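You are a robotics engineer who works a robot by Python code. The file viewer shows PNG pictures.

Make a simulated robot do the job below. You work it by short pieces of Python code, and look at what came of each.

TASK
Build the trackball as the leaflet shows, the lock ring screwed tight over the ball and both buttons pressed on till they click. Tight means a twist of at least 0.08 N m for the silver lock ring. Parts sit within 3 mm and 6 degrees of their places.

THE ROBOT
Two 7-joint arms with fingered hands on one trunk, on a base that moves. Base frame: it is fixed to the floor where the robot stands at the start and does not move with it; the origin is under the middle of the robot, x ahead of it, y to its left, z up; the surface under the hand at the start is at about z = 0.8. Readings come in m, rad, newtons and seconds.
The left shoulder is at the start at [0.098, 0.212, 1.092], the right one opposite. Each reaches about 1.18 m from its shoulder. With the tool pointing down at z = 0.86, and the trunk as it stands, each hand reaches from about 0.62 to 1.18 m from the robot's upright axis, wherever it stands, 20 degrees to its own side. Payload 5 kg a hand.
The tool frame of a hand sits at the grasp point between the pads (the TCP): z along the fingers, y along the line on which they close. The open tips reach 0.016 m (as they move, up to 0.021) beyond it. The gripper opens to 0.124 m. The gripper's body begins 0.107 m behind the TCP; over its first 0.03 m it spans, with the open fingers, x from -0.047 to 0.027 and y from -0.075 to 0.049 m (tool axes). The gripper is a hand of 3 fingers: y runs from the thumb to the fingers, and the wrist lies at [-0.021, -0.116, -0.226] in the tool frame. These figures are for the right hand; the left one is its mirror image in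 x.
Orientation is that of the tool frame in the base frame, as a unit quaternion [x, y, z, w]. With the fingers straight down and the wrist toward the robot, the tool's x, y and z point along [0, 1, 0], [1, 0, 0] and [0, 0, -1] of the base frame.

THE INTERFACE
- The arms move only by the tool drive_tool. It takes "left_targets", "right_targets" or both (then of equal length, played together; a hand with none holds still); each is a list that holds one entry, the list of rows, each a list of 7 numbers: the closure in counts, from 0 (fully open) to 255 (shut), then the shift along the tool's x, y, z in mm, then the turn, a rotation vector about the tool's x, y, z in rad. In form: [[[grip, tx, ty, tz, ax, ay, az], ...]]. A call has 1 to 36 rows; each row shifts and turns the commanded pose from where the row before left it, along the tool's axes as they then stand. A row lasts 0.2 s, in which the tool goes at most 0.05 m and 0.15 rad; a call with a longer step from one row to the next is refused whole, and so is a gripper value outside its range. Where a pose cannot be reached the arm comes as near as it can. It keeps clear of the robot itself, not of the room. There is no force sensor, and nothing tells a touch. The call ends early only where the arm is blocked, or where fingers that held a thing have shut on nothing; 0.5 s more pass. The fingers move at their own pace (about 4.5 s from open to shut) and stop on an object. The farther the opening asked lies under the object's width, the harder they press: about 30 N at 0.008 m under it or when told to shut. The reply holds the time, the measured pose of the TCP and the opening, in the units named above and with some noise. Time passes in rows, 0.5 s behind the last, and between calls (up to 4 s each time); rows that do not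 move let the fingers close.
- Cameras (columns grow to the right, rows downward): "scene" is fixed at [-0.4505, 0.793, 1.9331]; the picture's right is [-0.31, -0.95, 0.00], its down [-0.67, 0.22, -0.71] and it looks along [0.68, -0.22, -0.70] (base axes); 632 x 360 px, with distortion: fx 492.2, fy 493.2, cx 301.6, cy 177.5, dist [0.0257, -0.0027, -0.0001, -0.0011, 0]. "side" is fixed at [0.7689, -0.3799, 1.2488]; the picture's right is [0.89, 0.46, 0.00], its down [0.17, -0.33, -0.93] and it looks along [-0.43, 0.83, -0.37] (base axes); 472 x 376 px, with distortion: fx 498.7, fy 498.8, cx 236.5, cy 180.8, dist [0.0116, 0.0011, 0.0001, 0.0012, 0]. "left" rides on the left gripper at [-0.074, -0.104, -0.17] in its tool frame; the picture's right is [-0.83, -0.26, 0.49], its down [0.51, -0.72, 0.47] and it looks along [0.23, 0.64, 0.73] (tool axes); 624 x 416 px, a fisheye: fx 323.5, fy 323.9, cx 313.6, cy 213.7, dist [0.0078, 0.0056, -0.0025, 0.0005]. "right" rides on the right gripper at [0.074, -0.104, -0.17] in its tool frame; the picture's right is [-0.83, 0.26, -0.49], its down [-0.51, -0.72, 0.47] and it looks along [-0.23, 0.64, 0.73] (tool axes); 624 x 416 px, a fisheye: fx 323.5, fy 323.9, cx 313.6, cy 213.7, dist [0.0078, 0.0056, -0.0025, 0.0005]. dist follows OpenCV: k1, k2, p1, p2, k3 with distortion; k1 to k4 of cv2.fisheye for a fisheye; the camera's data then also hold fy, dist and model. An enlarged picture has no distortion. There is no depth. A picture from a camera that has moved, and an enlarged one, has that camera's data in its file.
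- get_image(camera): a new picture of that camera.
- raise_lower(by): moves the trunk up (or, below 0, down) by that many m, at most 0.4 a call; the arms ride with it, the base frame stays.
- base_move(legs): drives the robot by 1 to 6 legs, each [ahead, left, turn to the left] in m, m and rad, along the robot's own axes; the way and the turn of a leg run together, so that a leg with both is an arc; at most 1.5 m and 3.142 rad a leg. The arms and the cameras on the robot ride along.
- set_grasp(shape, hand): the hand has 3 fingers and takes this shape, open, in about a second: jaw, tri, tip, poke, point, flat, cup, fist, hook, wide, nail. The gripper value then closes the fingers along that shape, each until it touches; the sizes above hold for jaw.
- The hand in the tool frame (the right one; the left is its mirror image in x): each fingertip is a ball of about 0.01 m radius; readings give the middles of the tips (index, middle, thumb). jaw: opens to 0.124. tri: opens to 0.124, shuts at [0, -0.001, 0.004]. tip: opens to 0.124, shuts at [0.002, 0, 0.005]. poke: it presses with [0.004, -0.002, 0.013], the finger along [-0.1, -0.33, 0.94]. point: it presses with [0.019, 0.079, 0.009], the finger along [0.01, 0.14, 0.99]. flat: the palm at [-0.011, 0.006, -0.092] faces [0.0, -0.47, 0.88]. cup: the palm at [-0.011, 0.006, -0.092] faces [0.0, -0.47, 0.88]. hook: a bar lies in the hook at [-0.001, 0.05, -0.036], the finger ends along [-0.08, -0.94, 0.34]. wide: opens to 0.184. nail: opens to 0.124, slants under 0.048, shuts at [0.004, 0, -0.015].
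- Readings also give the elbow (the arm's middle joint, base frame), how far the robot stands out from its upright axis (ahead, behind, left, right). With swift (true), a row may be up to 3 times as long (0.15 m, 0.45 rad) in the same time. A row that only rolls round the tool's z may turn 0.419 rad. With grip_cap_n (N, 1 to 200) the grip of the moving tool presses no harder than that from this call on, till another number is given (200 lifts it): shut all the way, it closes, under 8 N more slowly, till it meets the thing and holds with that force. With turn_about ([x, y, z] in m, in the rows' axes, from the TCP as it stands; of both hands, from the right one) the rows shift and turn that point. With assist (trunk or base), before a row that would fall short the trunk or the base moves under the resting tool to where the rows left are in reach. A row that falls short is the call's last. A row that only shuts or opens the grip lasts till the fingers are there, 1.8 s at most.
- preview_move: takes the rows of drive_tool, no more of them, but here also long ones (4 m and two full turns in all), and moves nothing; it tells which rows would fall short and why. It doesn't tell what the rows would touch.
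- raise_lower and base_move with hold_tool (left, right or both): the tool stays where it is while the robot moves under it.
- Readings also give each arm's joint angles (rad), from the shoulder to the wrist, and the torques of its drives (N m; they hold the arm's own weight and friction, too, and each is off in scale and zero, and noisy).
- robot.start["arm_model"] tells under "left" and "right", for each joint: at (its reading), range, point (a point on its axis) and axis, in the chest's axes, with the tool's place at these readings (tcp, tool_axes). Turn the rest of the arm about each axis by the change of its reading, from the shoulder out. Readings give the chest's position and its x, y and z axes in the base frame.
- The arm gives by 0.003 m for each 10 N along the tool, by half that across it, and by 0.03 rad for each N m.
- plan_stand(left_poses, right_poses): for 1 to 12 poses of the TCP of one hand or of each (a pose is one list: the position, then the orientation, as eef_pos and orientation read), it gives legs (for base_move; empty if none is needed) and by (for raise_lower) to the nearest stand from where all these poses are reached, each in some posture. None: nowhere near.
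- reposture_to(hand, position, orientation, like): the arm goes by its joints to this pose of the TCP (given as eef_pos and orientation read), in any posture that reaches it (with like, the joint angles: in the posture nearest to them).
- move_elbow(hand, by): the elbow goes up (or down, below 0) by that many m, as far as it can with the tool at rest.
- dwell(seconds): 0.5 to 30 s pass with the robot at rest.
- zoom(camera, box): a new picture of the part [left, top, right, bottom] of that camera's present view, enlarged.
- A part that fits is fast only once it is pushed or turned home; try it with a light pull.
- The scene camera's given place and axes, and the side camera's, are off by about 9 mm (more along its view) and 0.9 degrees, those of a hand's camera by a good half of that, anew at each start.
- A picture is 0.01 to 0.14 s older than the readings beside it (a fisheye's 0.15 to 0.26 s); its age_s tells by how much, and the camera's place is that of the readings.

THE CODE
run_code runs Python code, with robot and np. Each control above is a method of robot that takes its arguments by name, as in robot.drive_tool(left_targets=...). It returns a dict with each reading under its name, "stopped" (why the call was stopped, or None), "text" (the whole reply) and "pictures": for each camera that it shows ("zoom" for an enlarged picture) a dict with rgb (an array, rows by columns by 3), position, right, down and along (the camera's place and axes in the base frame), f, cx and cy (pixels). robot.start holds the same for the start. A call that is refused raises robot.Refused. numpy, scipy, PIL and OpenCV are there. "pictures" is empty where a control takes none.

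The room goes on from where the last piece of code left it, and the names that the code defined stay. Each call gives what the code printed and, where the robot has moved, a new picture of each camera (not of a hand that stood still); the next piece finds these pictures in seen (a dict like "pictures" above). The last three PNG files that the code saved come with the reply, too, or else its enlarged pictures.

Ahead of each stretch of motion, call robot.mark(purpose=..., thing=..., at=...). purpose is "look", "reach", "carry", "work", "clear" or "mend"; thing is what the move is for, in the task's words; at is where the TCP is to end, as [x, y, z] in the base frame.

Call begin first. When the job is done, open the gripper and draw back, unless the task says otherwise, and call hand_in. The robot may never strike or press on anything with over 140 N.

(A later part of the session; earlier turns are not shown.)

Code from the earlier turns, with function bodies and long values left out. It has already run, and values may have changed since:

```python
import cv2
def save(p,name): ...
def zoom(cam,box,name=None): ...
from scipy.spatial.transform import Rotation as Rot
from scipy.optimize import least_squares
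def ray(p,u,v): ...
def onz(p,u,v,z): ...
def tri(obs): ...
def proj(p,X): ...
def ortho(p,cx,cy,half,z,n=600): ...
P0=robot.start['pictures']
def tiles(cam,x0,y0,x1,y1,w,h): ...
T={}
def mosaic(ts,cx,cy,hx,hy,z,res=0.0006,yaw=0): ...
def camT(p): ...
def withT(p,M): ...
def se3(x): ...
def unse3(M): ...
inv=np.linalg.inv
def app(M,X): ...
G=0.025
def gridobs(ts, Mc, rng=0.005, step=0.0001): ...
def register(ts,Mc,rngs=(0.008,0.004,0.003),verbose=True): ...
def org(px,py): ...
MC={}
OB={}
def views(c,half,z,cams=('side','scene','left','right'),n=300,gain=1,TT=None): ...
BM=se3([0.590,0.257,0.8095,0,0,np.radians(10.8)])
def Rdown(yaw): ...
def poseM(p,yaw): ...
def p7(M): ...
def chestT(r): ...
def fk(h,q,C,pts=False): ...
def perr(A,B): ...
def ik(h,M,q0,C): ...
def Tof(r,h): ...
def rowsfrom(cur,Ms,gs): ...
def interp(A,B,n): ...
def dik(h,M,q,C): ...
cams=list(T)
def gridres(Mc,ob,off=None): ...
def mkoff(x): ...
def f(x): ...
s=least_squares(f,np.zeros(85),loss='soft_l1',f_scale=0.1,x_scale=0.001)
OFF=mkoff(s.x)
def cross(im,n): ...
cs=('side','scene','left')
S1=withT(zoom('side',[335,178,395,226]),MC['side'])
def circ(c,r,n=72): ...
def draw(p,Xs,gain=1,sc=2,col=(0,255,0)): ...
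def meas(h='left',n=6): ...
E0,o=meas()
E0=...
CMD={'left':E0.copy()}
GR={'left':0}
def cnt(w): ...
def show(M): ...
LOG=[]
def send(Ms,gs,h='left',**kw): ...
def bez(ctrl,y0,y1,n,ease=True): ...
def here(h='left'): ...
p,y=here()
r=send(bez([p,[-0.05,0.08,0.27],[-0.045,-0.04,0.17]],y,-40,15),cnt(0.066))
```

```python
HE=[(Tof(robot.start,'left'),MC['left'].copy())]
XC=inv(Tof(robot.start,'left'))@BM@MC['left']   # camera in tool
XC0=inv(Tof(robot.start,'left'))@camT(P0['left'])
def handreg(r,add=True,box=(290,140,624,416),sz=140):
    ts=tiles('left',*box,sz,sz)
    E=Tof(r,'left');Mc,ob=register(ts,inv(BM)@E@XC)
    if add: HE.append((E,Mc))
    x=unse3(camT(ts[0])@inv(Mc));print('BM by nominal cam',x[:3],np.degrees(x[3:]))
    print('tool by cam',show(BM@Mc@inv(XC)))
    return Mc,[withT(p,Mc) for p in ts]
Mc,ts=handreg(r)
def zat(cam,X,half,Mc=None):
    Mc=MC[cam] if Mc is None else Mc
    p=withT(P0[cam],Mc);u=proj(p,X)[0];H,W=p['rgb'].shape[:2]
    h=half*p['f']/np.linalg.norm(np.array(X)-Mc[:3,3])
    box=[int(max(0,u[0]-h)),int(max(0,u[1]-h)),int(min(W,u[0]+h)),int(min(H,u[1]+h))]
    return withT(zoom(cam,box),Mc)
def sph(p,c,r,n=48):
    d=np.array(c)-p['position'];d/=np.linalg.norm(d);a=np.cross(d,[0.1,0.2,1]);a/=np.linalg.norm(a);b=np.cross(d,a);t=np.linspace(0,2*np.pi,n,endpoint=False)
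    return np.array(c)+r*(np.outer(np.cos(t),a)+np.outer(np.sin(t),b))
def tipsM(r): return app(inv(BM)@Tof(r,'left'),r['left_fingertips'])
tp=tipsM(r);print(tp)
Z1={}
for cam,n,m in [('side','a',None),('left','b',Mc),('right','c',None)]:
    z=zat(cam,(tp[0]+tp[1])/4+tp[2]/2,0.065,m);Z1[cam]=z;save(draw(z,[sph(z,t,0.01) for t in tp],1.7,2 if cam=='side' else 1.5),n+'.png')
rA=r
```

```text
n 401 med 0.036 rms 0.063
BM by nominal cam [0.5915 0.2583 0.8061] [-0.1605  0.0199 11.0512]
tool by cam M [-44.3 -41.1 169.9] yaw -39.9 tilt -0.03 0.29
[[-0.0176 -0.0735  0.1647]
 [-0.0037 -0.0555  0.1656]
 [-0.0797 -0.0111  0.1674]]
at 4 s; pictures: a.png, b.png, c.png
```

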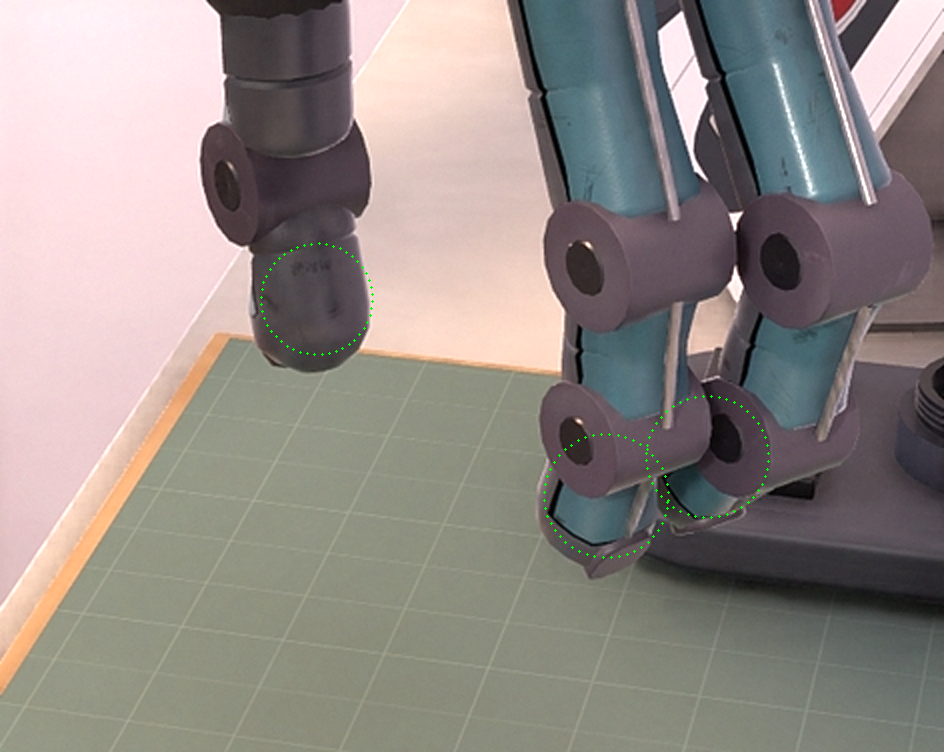

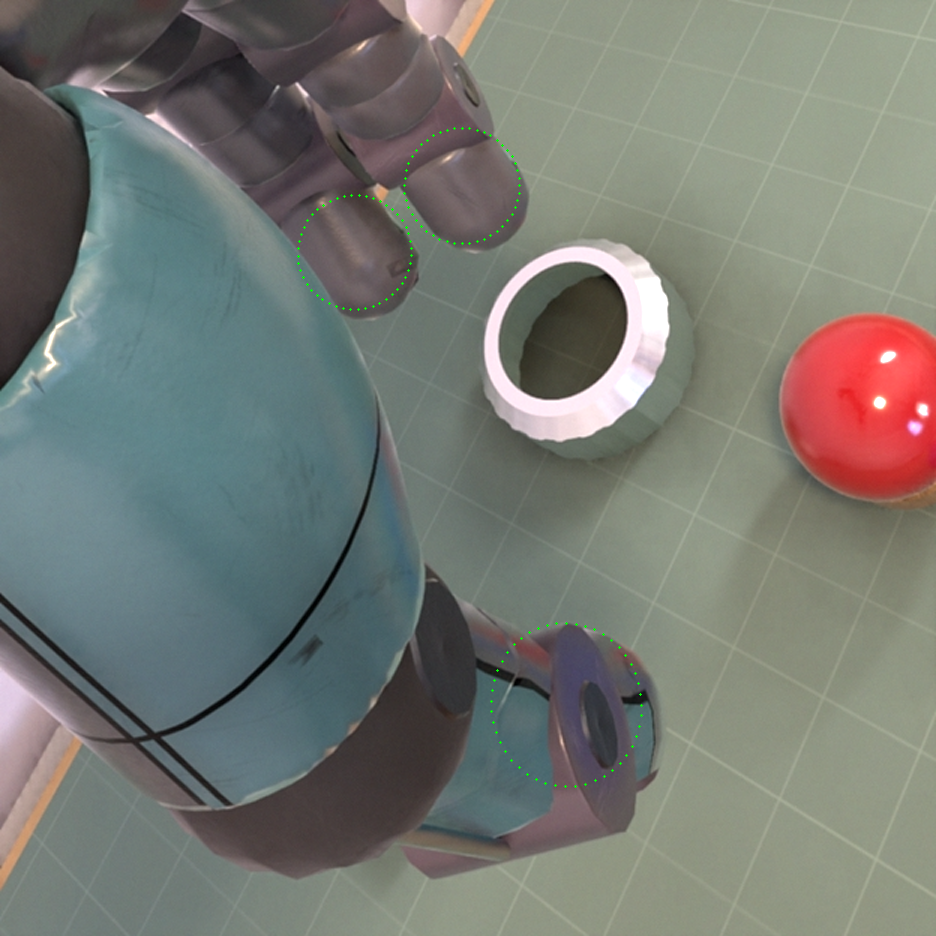

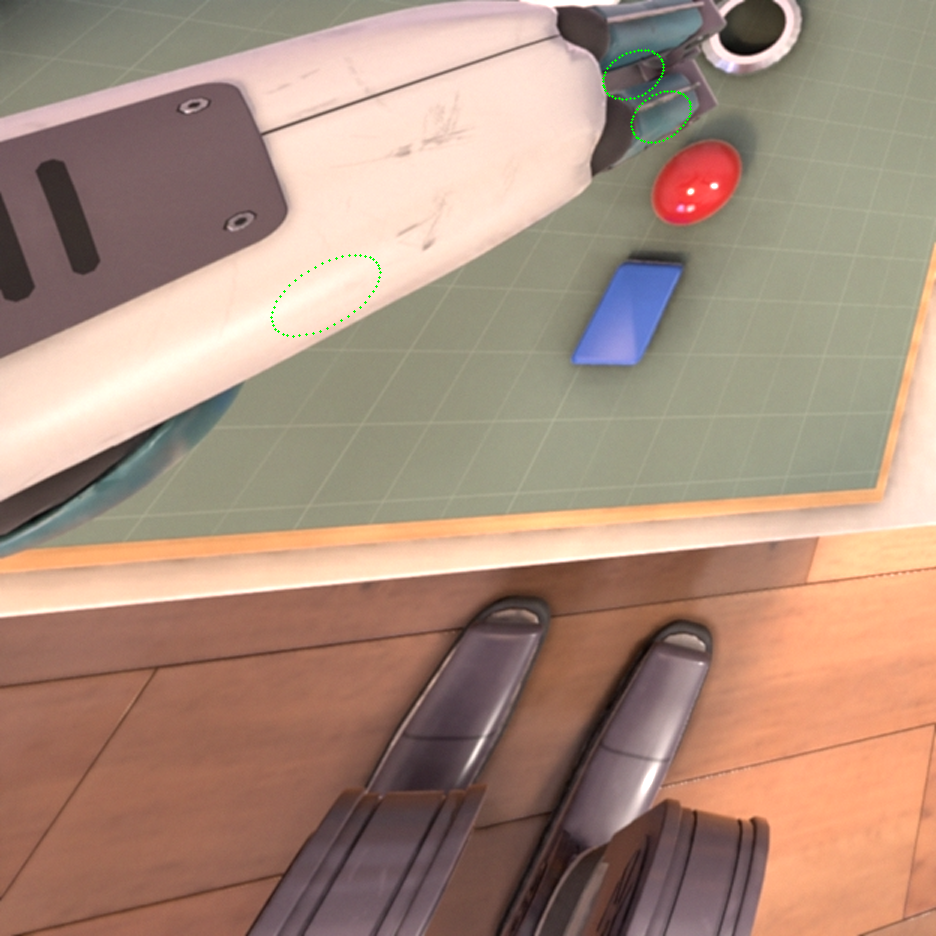

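```python
TIPOBS=[]
def addtip(r,i,z,u,v,sc): TIPOBS.append((app(Tof(r,'left'),r['left_fingertips'][i]),ray(z,(u+.5)/sc-.5,(v+.5)/sc-.5)))
addtip(rA,0,Z1['side'],601,502,2);addtip(rA,2,Z1['side'],311,313,2);addtip(rA,0,Z1['left'],469,191,1.5);addtip(rA,1,Z1['left'],360,260,1.5)
def fitBM():
    global BM,XC
    def mk(x): return se3([x[0],x[1],x[2],0,0,x[3]]),XC0@se3(x[4:])
    def f(x):
        B,X=mk(x);o=[x[4:7]/0.004,x[7:]/0.006]
        for E,Mc in HE: o.append(perr(B@Mc@inv(X),E)/np.array([.0003]*3+[.0015]*3))
        for t,(c,d) in TIPOBS: o.append(np.cross(app(inv(B),t)-c,d)/0.0006)
        return np.concatenate(o)
    s=least_squares(f,np.r_[BM[:3,3],unse3(BM)[5],np.zeros(6)],x_scale=0.001)
    BM,XC=mk(s.x);print('BM',s.x[:3],np.degrees(s.x[3]),'cam',s.x[4:7],np.degrees(s.x[7:]))
    for E,Mc in HE: e=perr(BM@Mc@inv(XC),E);print('  he',(e[:3]*1000).round(2),np.degrees(e[3:]).round(2))
    print('  tips',[round(np.linalg.norm(np.cross(app(inv(BM),t)-c,d))*1000,2) for t,(c,d) in TIPOBS])
fitBM();print(show(CMD['left']),show(Tof(rA,'left')))
```

```text
BM [0.5909 0.2568 0.8114] 10.572753957924693 cam [-0.0004 -0.0024 -0.0041] [0.2221 0.003  0.5033]
  he [-0.03  0.01  0.08] [-0.03 -0.06  0.01]
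  he [ 0.02 -0.03 -0.06] [ 0.07  0.03 -0.04]
  tips [np.float64(0.54), np.float64(0.9), np.float64(0.21), np.float64(0.49)]
M [-45.7 -39.8 168.1] yaw -39.8 tilt 0.00 -0.00 M [-46.4 -39.8 168.1] yaw -39.6 tilt -0.07 0.15
at 4 s; pictures: none, as the robot has not moved
```

```python
def tcpfor(obj,off,yaw): return np.array(obj)-Rdown(yaw)@np.array(off)
BALL=np.array([-0.0432,-0.090,0.026]);g=tcpfor(BALL,[0.0035,0,0.005],-55)
p,y=here()
robot.mark(purpose='reach',thing='ball',at=list(app(BM,g)))
r=send(bez([p,g+[0,0,0.10],g+[0,0,0.06],g],y,-55,9),GR['left'])
Mc,ts=handreg(r)
off=app(XC@inv(Mc),BALL);print('ball in tool',off)
tp=tipsM(r);z=zat('side',BALL+[0,0,0.01],0.06);save(draw(z,[sph(z,t,0.01) for t in tp],1.5,2),'a.png')
if np.linalg.norm(off-[0.0035,0,0.005])<0.002:
    r=send([CMD['left']]*2,255,grip_cap_n=7);print(r['left_fingertips'])
    tp=tipsM(r);z=zat('side',BALL+[0,0,0.01],0.06);save(draw(z,[sph(z,t,0.01) for t in tp]+[sph(z,BALL,0.0218)],1.5,2),'b.png')
    z=zat('left',BALL,0.055,Mc);save(draw(z,[sph(z,t,0.01) for t in tp]+[sph(z,BALL,0.0218)],1.5,1.5),'c.png')
```

```text
t 5.7 stopped None | cmd M [-46.1 -92.   31. ] yaw -55.0 tilt 0.00 -0.00 | meas M [-47.  -92.7  31. ] yaw -55.0 tilt -0.06 0.25 | w 0.0663 elbow [-0.212  0.409  0.427]
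n 166 med 0.019 rms 0.034
BM by nominal cam [0.5926 0.259  0.8041] [-0.0228  0.1351 10.7126]
tool by cam M [-47.9 -92.7  33.6] yaw -54.9 tilt -0.01 0.12
ball in tool [0.0054 0.0005 0.0076]
at 6 s; pictures: scene, left, side, a.png
```

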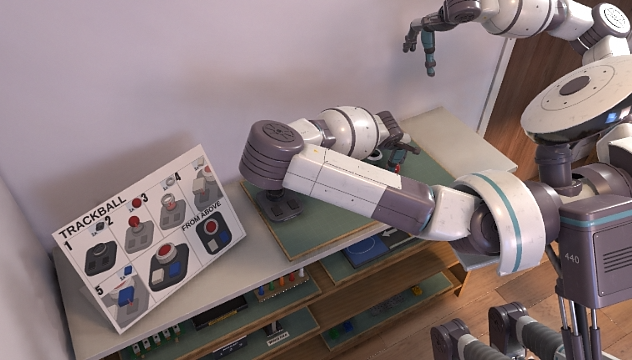

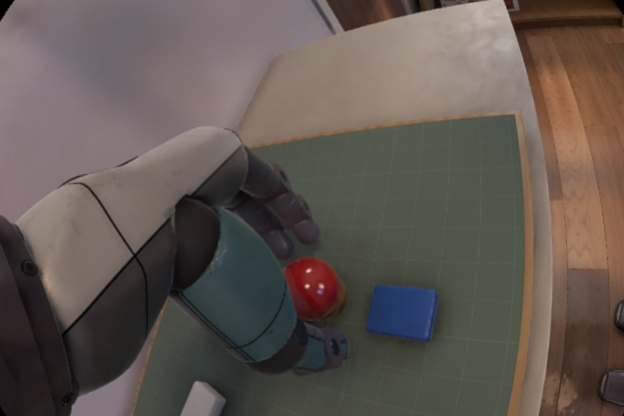

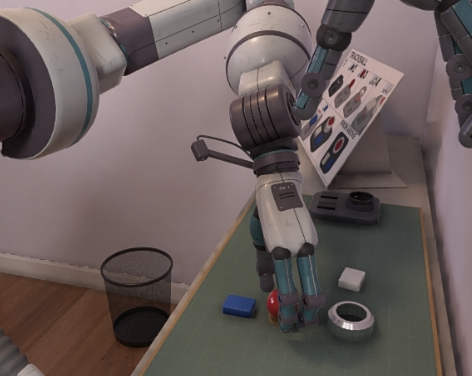

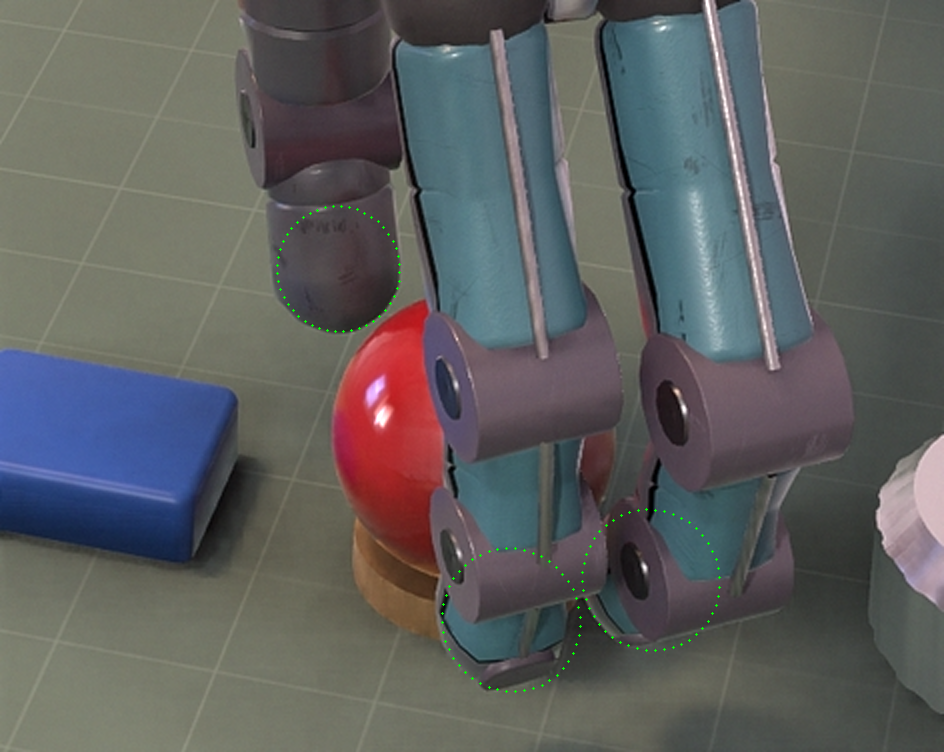

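```python
HE.pop()
Mc,ts=handreg(r)
print('ball in tool',app(XC@inv(Mc),BALL))
tp=tipsM(r);z=zat('side',BALL+[0,0,0.01],0.06);save(draw(z,[sph(z,t,0.01) for t in tp]+[sph(z,BALL,0.0218)],1.5,2),'a.png')
z=zat('left',BALL,0.06,Mc);save(draw(z,[sph(z,t,0.01) for t in tp]+[sph(z,BALL,0.0218)],1.5,1.5),'b.png')
z=zat('scene',BALL,0.06);save(draw(z,[sph(z,t,0.01) for t in tp]+[sph(z,BALL,0.0218)],1.2,2),'c.png')
print(r['text']);print(show(fk('left',r['left_joint angles'],chestT(r))))
```

```text
n 166 med 0.02 rms 0.033
BM by nominal cam [0.5926 0.259  0.8041] [-0.0243  0.1365 10.7121]
tool by cam M [-47.9 -92.7  33.6] yaw -54.9 tilt -0.01 0.12
ball in tool [0.0054 0.0005 0.0076]
clock: 5.7
left_eef_pos: [0.5617, 0.1571, 0.8424]
left_orientation: [0.922, 0.387, 0.001, -0.002]
left_width: 0.0663
left_shape: jaw
left_fingertips: [[-0.0078, 0.0431, 0.0052], [0.015, 0.0422, 0.0044], [0.0003, -0.0446, 0.0026]]
left_joint angles: [-0.232, 2.082, 0.689, 2.405, 1.199, -0.618, 0.689]
left_joint torques: [28.53, 12.33, 14.77, 1.58, -0.08, 0.57, 0.57]
left_elbow: [0.3071, 0.6203, 1.2388]
right_eef_pos: [0.6918, 0.0566, 1.1422]
right_orientation: [0.707, 0.707, 0.0, 0.001]
right_width: 0.1238
right_shape: jaw
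right_fingertips: [[0.009, 0.0712, 0.0041], [-0.0164, 0.0714, 0.005], [0.0006, -0.0719, 0.002]]
right_joint angles: [2.525, 0.447, -1.344, 1.873, -1.82, 1.735, -1.768]
right_joint torques: [52.43, -0.04, 18.22, -7.69, -1.49, -0.66, 0.18]
right_elbow: [0.517, -0.3881, 1.2445]
left joints allow a turn about the tool's z of: [0.175, -0.524]
trunk travel left (down, up): [-0.281, 0.283]
robot x, y, heading: [-0.0015, 0.002, -0.002]
stands out: [0.787, 0.296, 0.707, 0.465]
chest position: [0.0817, -0.001, 1.1038]
chest axes: [[0.8104, 0.0, -0.5858], [0.0, 1.0, 0.0], [0.5858, 0.0, 0.8104]]
M [-46.6 -93.2  31.4] yaw -55.0 tilt 0.02 0.24
at 6 s; pictures: a.png, b.png, c.png
```

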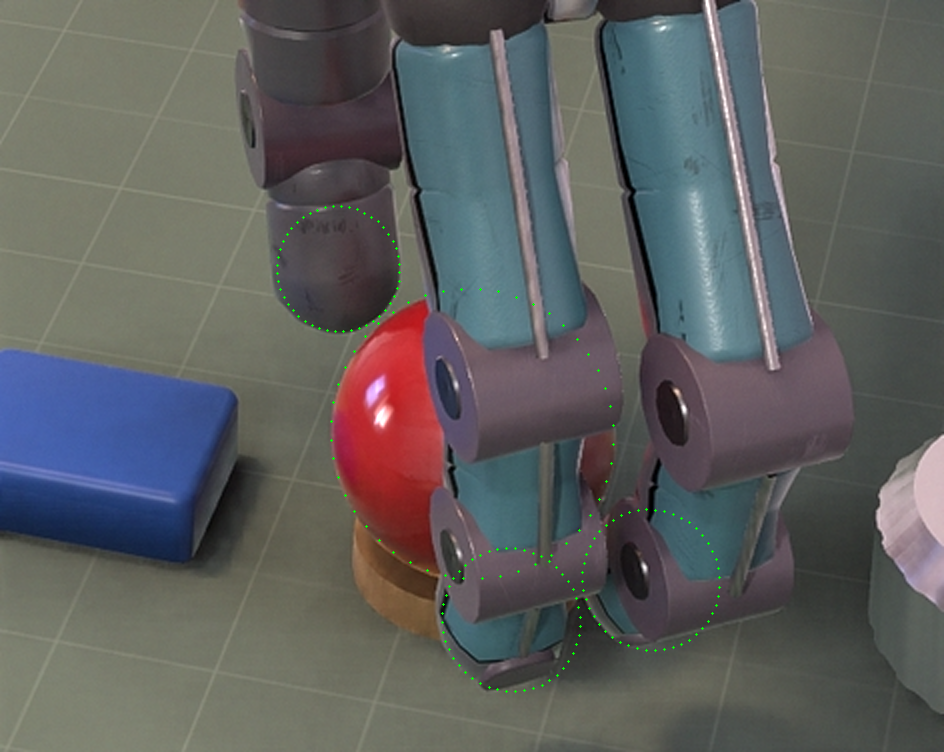

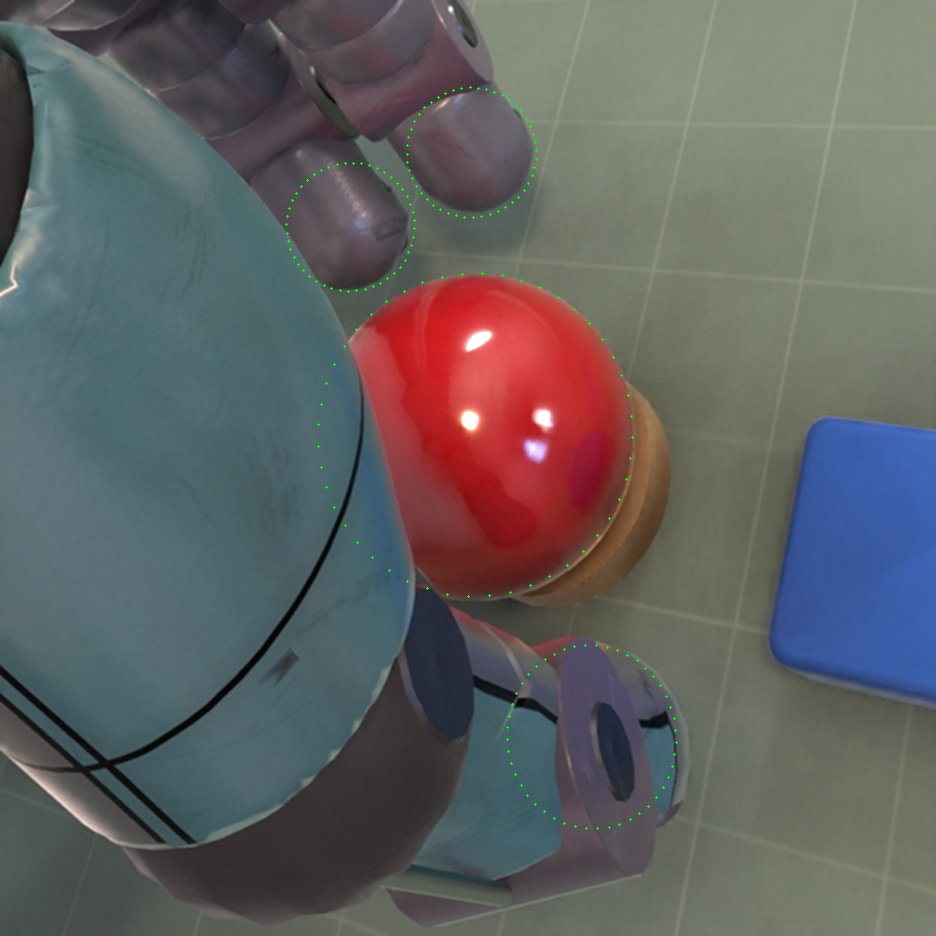

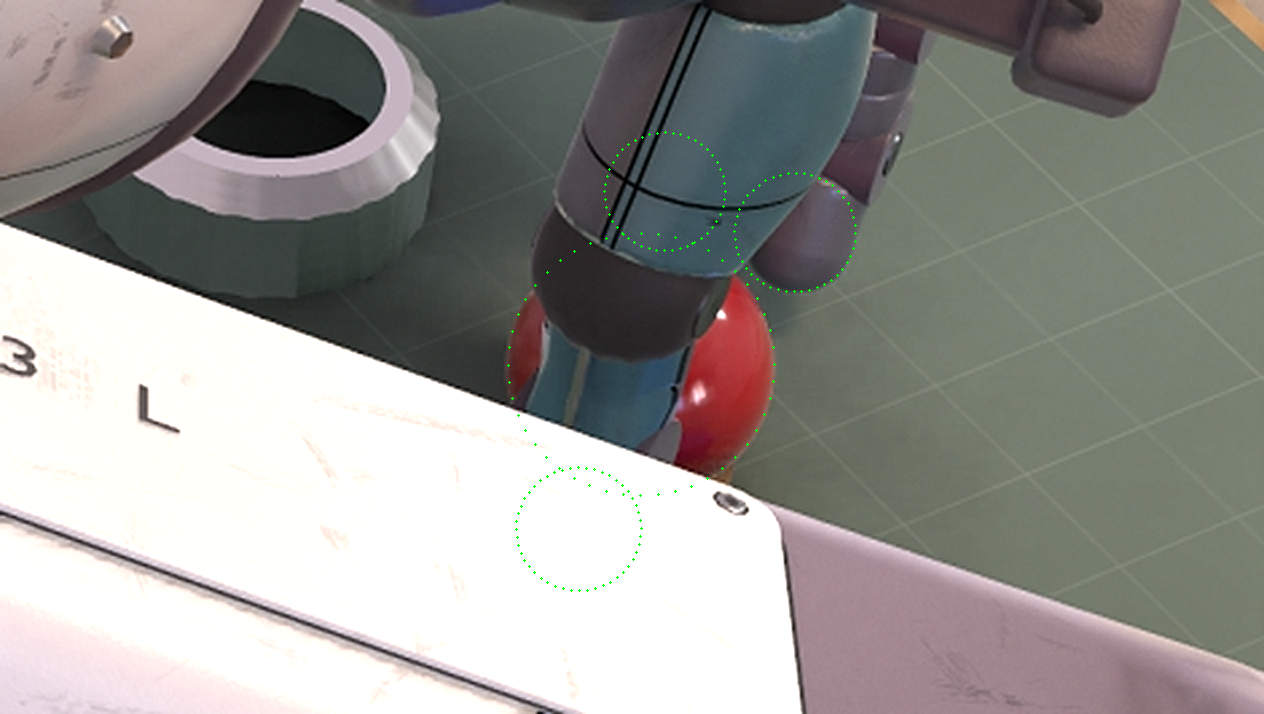

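```python
HE=HE[:1];TIPOBS=[]
r=send([CMD['left']],255,grip_cap_n=7);print(r['left_fingertips'])
Mc,ts=handreg(r)
tp=tipsM(r);Z={}
for cam,n,m,sc in [('side','a',None,2),('left','b',Mc,1.5),('scene','c',None,2)]:
    z=Z[cam]=zat(cam,BALL+[0,0,0.005],0.055,m);save(draw(z,[sph(z,t,0.01) for t in tp]+[sph(z,BALL,0.0218)],1.5,sc),n+'.png')
```

```text
t 7.9 stopped None | cmd M [-46.1 -92.   31. ] yaw -55.0 tilt 0.00 -0.00 | meas M [-47.6 -92.8  31.8] yaw -55.0 tilt -0.09 0.14 | w 0.036 elbow [-0.212  0.409  0.427]
[[-0.0088, 0.0254, 0.0054], [0.0147, 0.0282, 0.0058], [-0.0005, -0.0311, 0.0031]]
n 165 med 0.021 rms 0.033
BM by nominal cam [0.5918 0.2588 0.8064] [-0.0364  0.148  10.9389]
tool by cam M [-47.5 -92.7  31.9] yaw -55.0 tilt -0.03 0.08
at 8 s; pictures: scene, left, side, a.png, b.png, c.png
```

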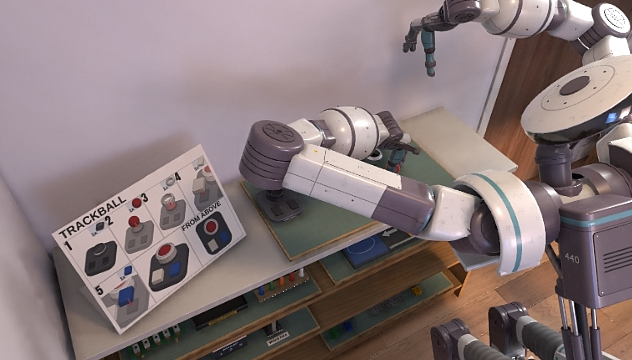

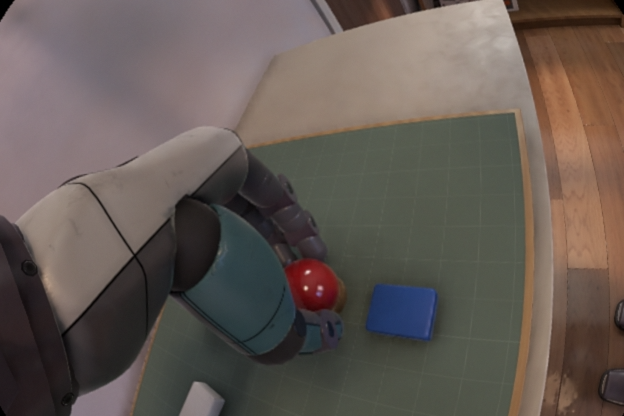

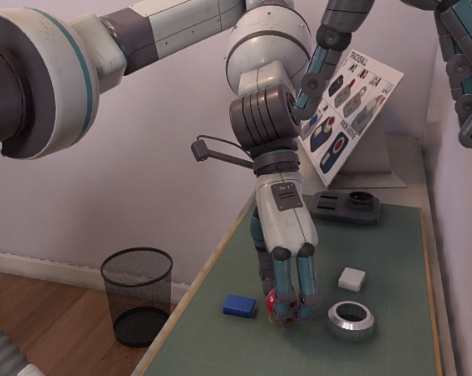

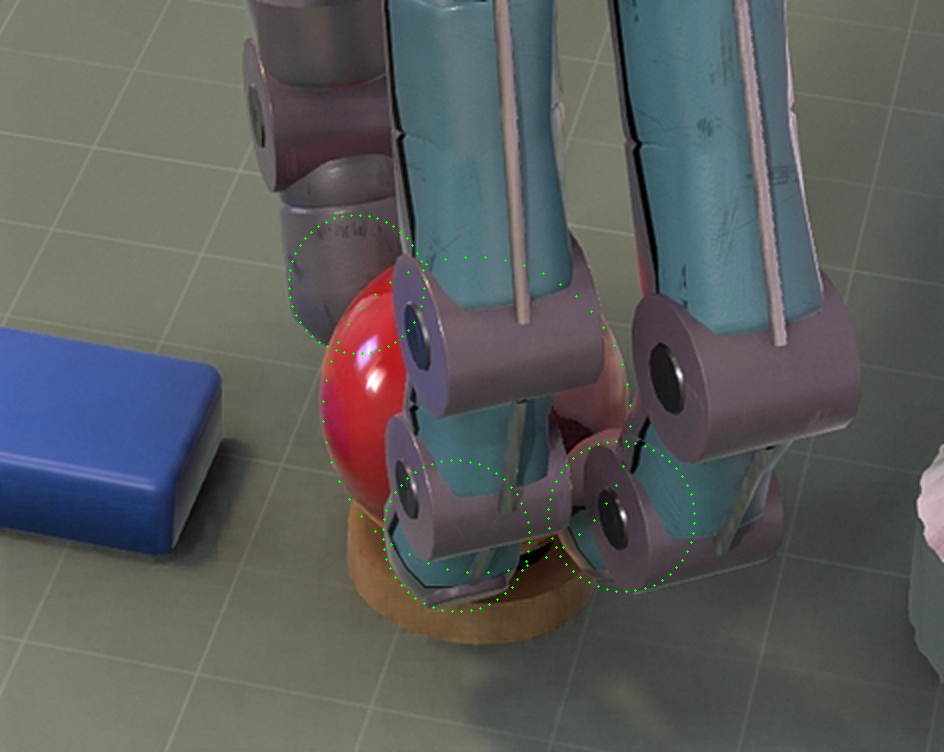

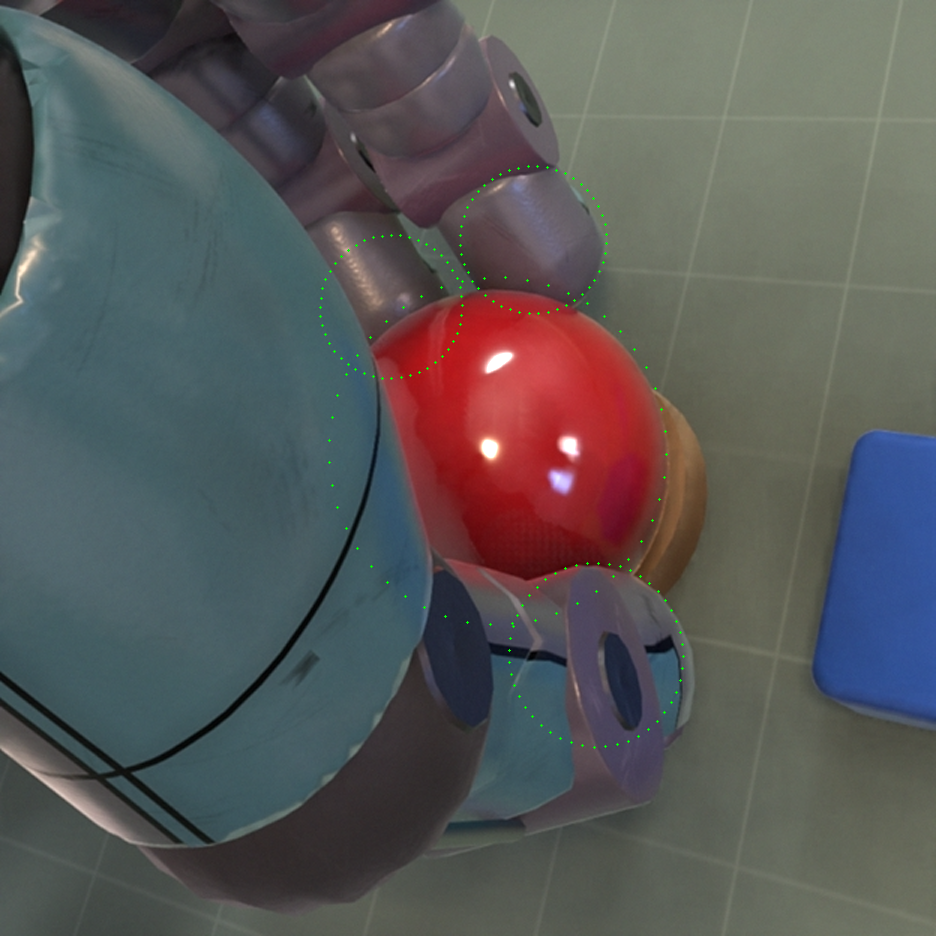

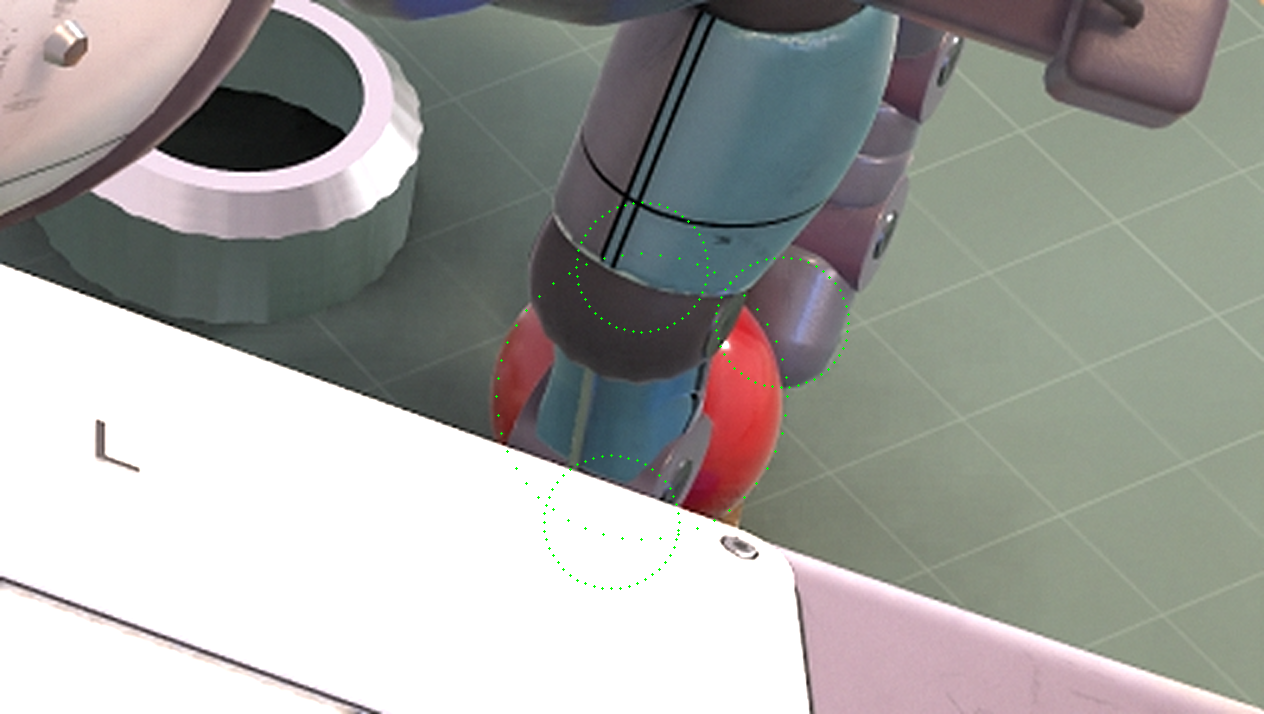

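```python
SOCK=np.array([0.0387,0.2913,0.038])
boff=np.array([0.005,-0.001,0.0057])
g=tcpfor(SOCK+[0,0,0.032],boff,-45);p,y=here()
robot.mark(purpose='carry',thing='ball',at=list(app(BM,g-[0,0,0.023])))
Ms=bez([p,p+[0,0,0.07],p+[0,0,0.10],g+[0,0,0.06],g+[0,0,0.03],g],y,-45,18)
r=send(Ms+[Ms[-1]],255);print(r['left_fingertips'])
Mc,ts=handreg(r)
b=app(inv(BM)@Tof(r,'left'),boff);print(b)
for cam,n,m,sc in [('side','a',None,2),('left','b',Mc,1.5),('scene','c',None,2)]:
    z=Z[cam]=zat(cam,SOCK+[0,0,0.02],0.055,m);save(draw(z,[sph(z,b,0.0218),circ(SOCK,0.0255)],1.7,sc),n+'.png')
```

```text
t 11.8 stopped None | cmd M [ 35.9 287.1  75.7] yaw -45.0 tilt 0.00 -0.00 | meas M [ 35.5 286.3  75. ] yaw -45.3 tilt 0.00 -0.00 | w 0.0361 elbow [-0.437  0.51   0.169]
[[-0.0088, 0.0254, 0.0054], [0.0147, 0.0282, 0.0058], [-0.0005, -0.0311, 0.0031]]
n 250 med 0.023 rms 0.034
BM by nominal cam [0.5946 0.258  0.8026] [ 0.1104  0.0791 10.9608]
tool by cam M [ 35.4 286.2  78.5] yaw -45.2 tilt -0.03 -0.18
[0.0383 0.2905 0.0693]
at 12 s; pictures: scene, left, side, a.png, b.png, c.png
```

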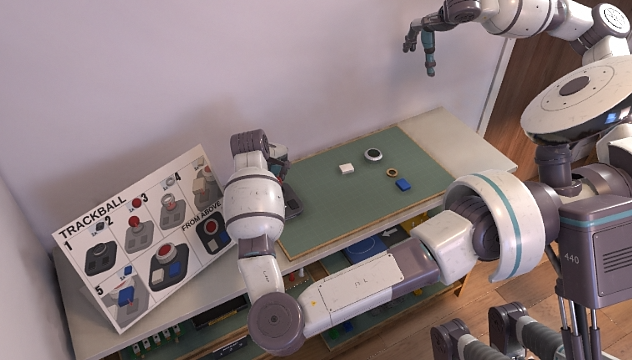

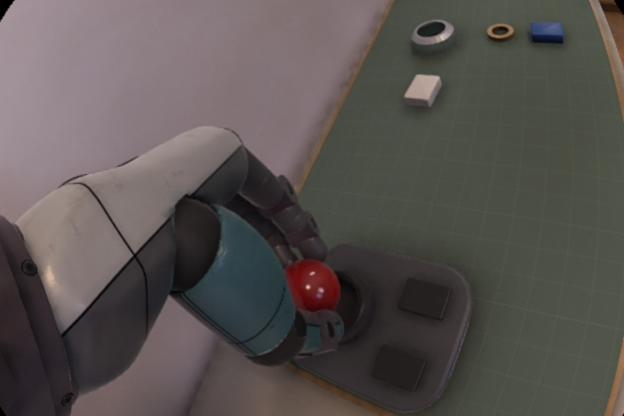

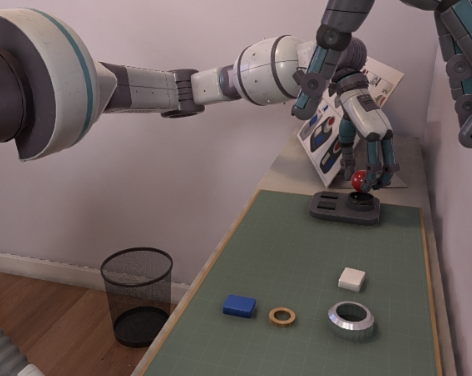

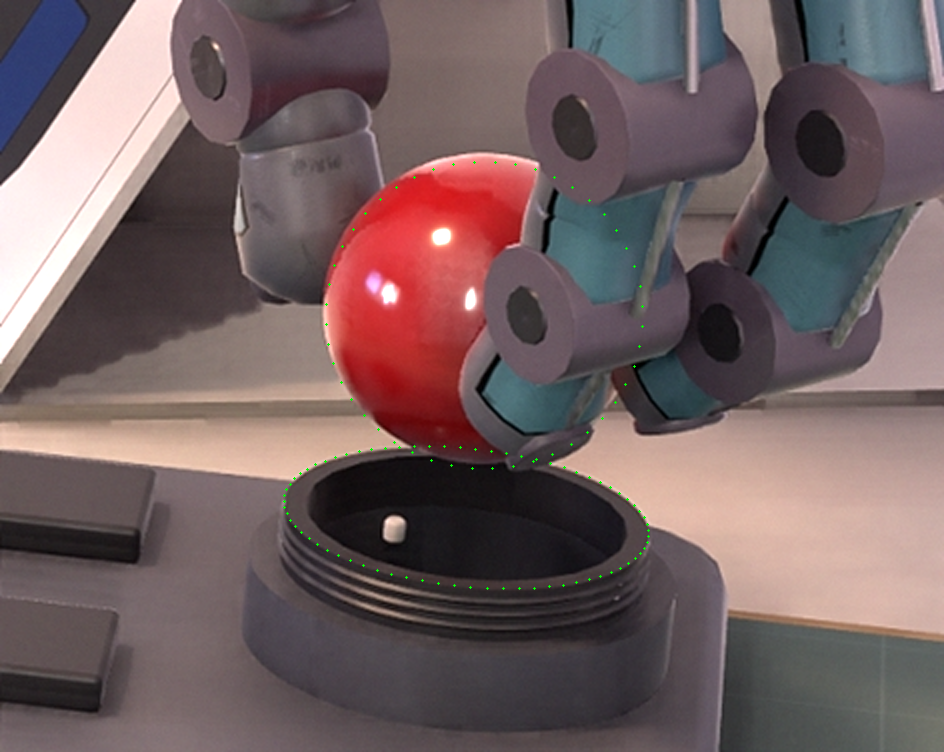

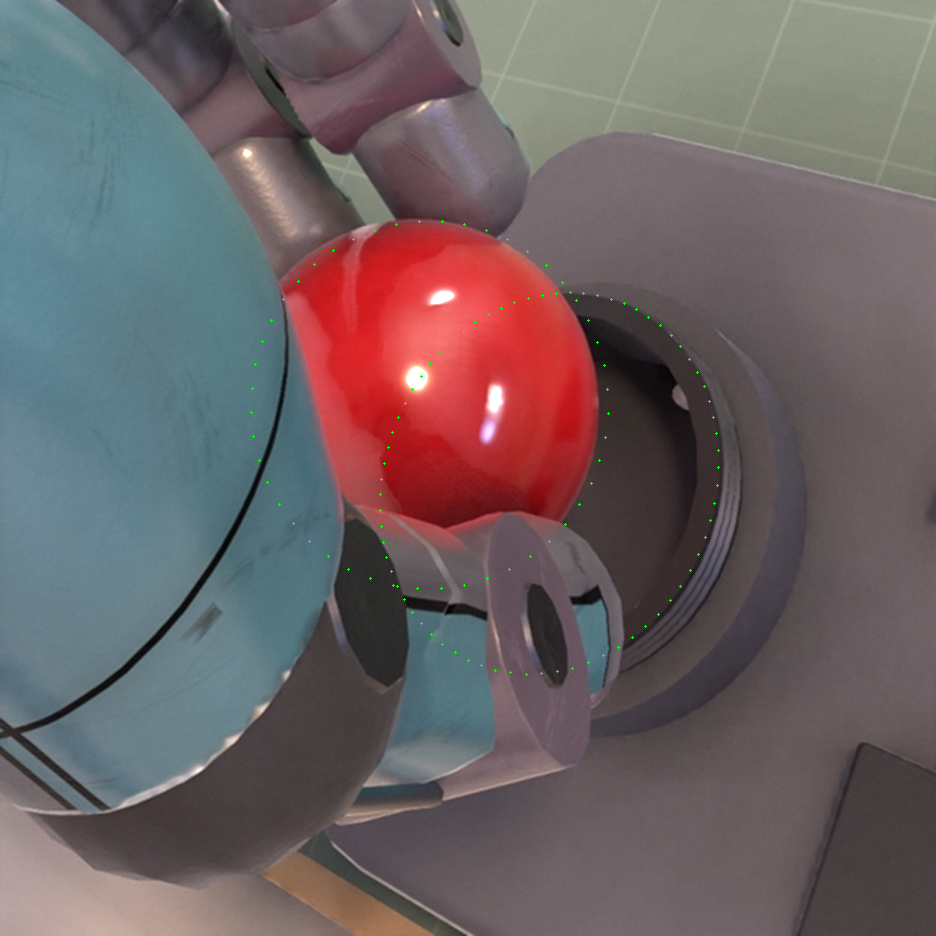

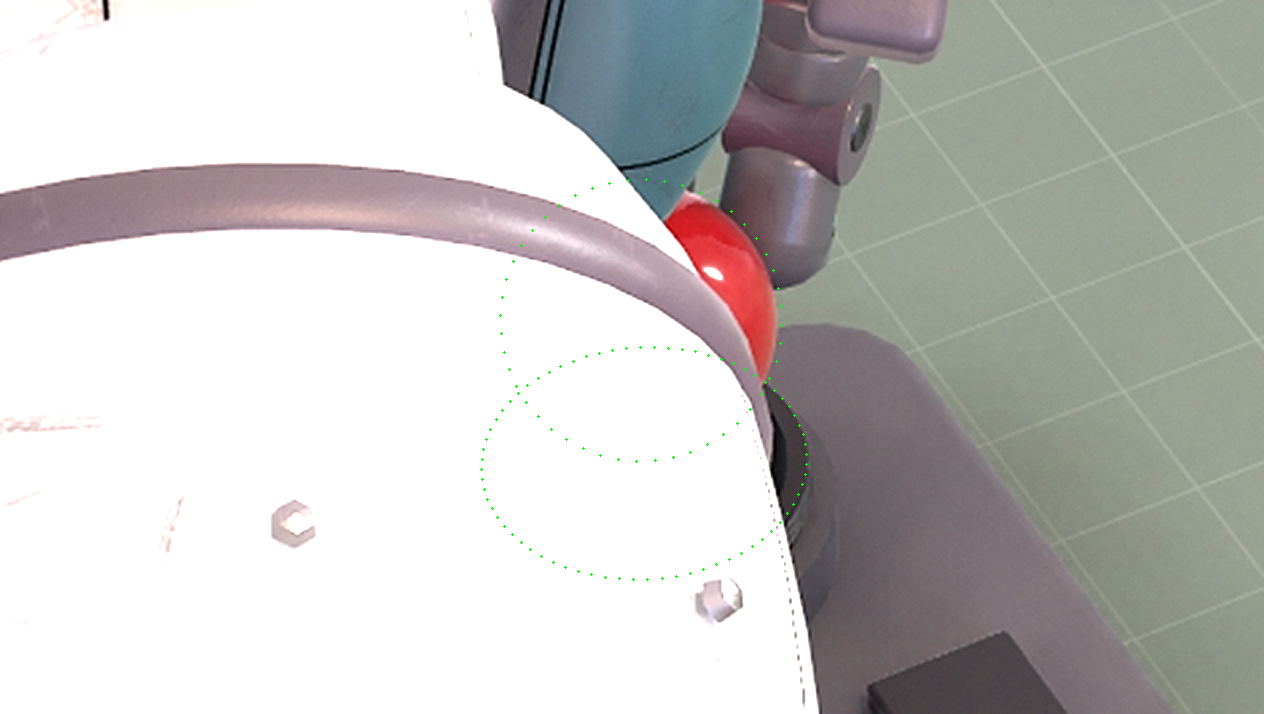

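```python
HE.pop()
p,y=here();g=p+[0.0004,0.0004,-0.0218]
robot.mark(purpose='carry',thing='ball',at=list(app(BM,g)))
r=send(bez([p,g],y,y,5),255)
b=app(inv(BM)@Tof(r,'left'),boff);print(b)
z=zat('side',SOCK+[0,0,0.01],0.055);save(draw(z,[sph(z,b,0.0218),circ(SOCK,0.0255)],1.7,2),'a.png')
if np.linalg.norm(b[:2]-SOCK[:2])<0.002:
    robot.mark(purpose='clear',thing='ball',at=list(app(BM,g)))
    r=send([CMD['left']],cnt(0.060));print(r['left_fingertips'])
    Mc,ts=handreg(r)
    for cam,n,m,sc in [('side','b',None,2),('left','c',Mc,1.5)]:
        z=Z[cam]=zat(cam,SOCK+[0,0,0.01],0.055,m);save(draw(z,[sph(z,SOCK+[0,0,0.004],0.0218),circ(SOCK,0.0255)],1.7,sc),n+'.png')
```

```text
t 13.2 stopped None | cmd M [ 36.3 287.5  53.9] yaw -45.0 tilt 0.00 -0.00 | meas M [ 36.5 285.   54.6] yaw -45.3 tilt -0.11 0.03 | w 0.0361 elbow [-0.441  0.509  0.164]
[0.0393 0.2892 0.0489]
at 13 s; pictures: scene, left, side, a.png
```

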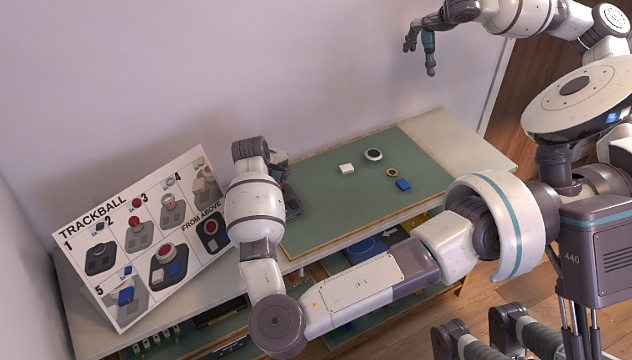

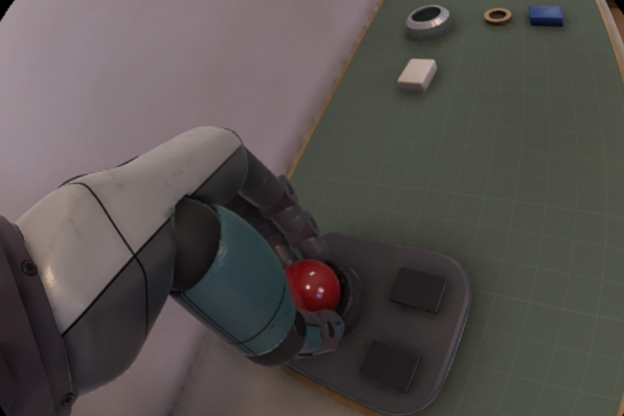

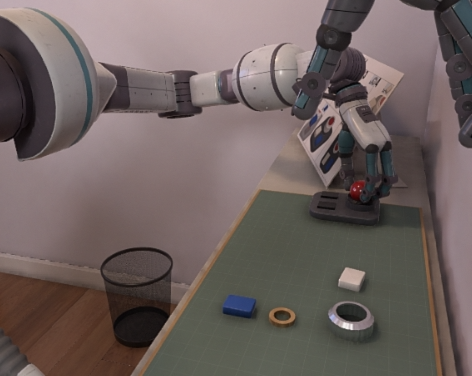

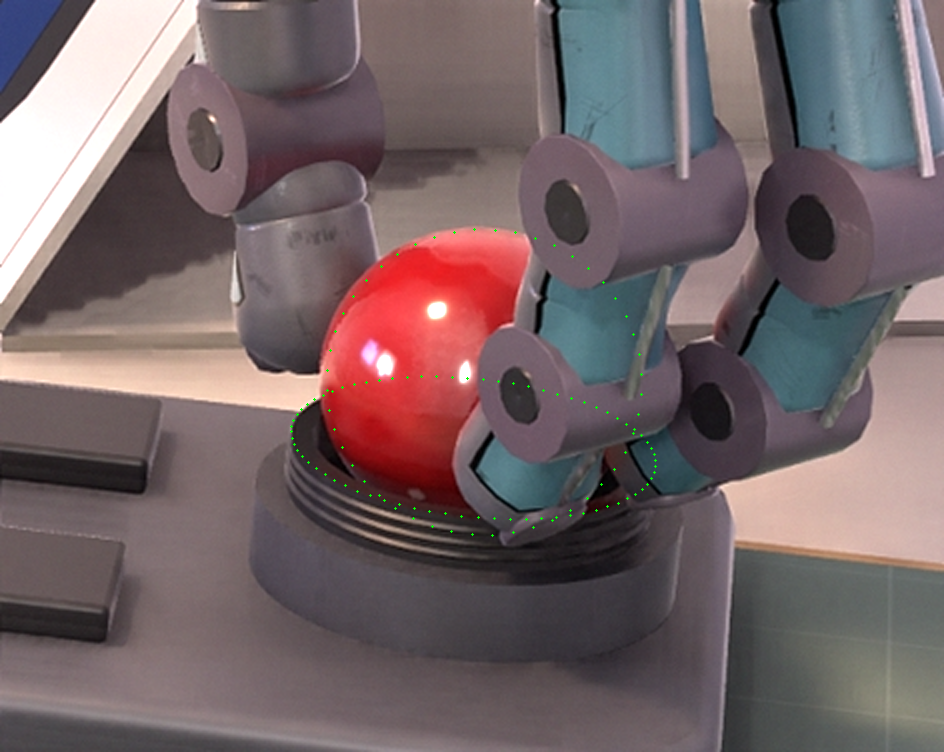

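```python
robot.mark(purpose='clear',thing='ball',at=list(app(BM,g)))
r=send([CMD['left']],cnt(0.060));print(r['left_fingertips'])
Mc,ts=handreg(r)
for cam,n,m,sc in [('side','b',None,2),('left','c',Mc,1.5)]:
    z=Z[cam]=zat(cam,SOCK+[0,0,0.01],0.055,m);save(draw(z,[sph(z,SOCK+[0,0,0.004],0.0218),circ(SOCK,0.0255)]+[sph(z,t,0.01) for t in tipsM(r)],1.7,sc),n+'.png')
for c,l in LOG: print(l['clock'],(perr(Tof(l,'left'),c)*1000).round(1),l['chest position'],l['robot x, y, heading'],l['right_eef_pos'])
```

```text
t 14.7 stopped None | cmd M [ 36.3 287.5  53.9] yaw -45.0 tilt 0.00 -0.00 | meas M [ 36.6 285.   55.1] yaw -45.3 tilt -0.11 0.03 | w 0.0589 elbow [-0.441  0.509  0.164]
[[-0.009, 0.0405, 0.0051], [0.0152, 0.0385, 0.0052], [-0.0001, -0.041, 0.0044]]
n 207 med 0.022 rms 0.033
BM by nominal cam [0.5941 0.2581 0.8081] [-0.0313  0.1067 11.0305]
tool by cam M [ 35.9 286.1  54.1] yaw -45.2 tilt -0.13 -0.07
3.5 [-0.7 -0.1  0.   2.7 -0.7  2.2] [0.0825, 0.0001, 1.1029] [-0.0015, 0.002, -0.002] [0.6918, 0.0564, 1.1422]
5.7 [-0.8 -0.8 -0.   4.5 -0.3 -0.6] [0.0817, -0.001, 1.1038] [-0.0015, 0.002, -0.002] [0.6918, 0.0566, 1.1422]
7.9 [-1.3 -1.   0.8  2.6 -1.1 -0.6] [0.0816, -0.0011, 1.1038] [-0.0015, 0.002, -0.002] [0.6917, 0.0565, 1.1422]
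11.8 [-0.2 -0.8 -0.7  0.   0.  -5.1] [0.0817, -0.0002, 1.1031] [-0.0015, 0.002, -0.002] [0.6917, 0.0567, 1.1422]
13.2 [ 0.6 -2.4  0.7  0.9 -1.8 -5.1] [0.0808, 0.0002, 1.1038] [-0.0015, 0.002, -0.002] [0.6917, 0.0566, 1.1422]
14.7 [ 0.7 -2.4  1.2  0.9 -1.8 -5.1] [0.0808, 0.0002, 1.1038] [-0.0015, 0.002, -0.002] [0.6917, 0.0566, 1.1422]
at 15 s; pictures: scene, left, side, b.png, c.png
```

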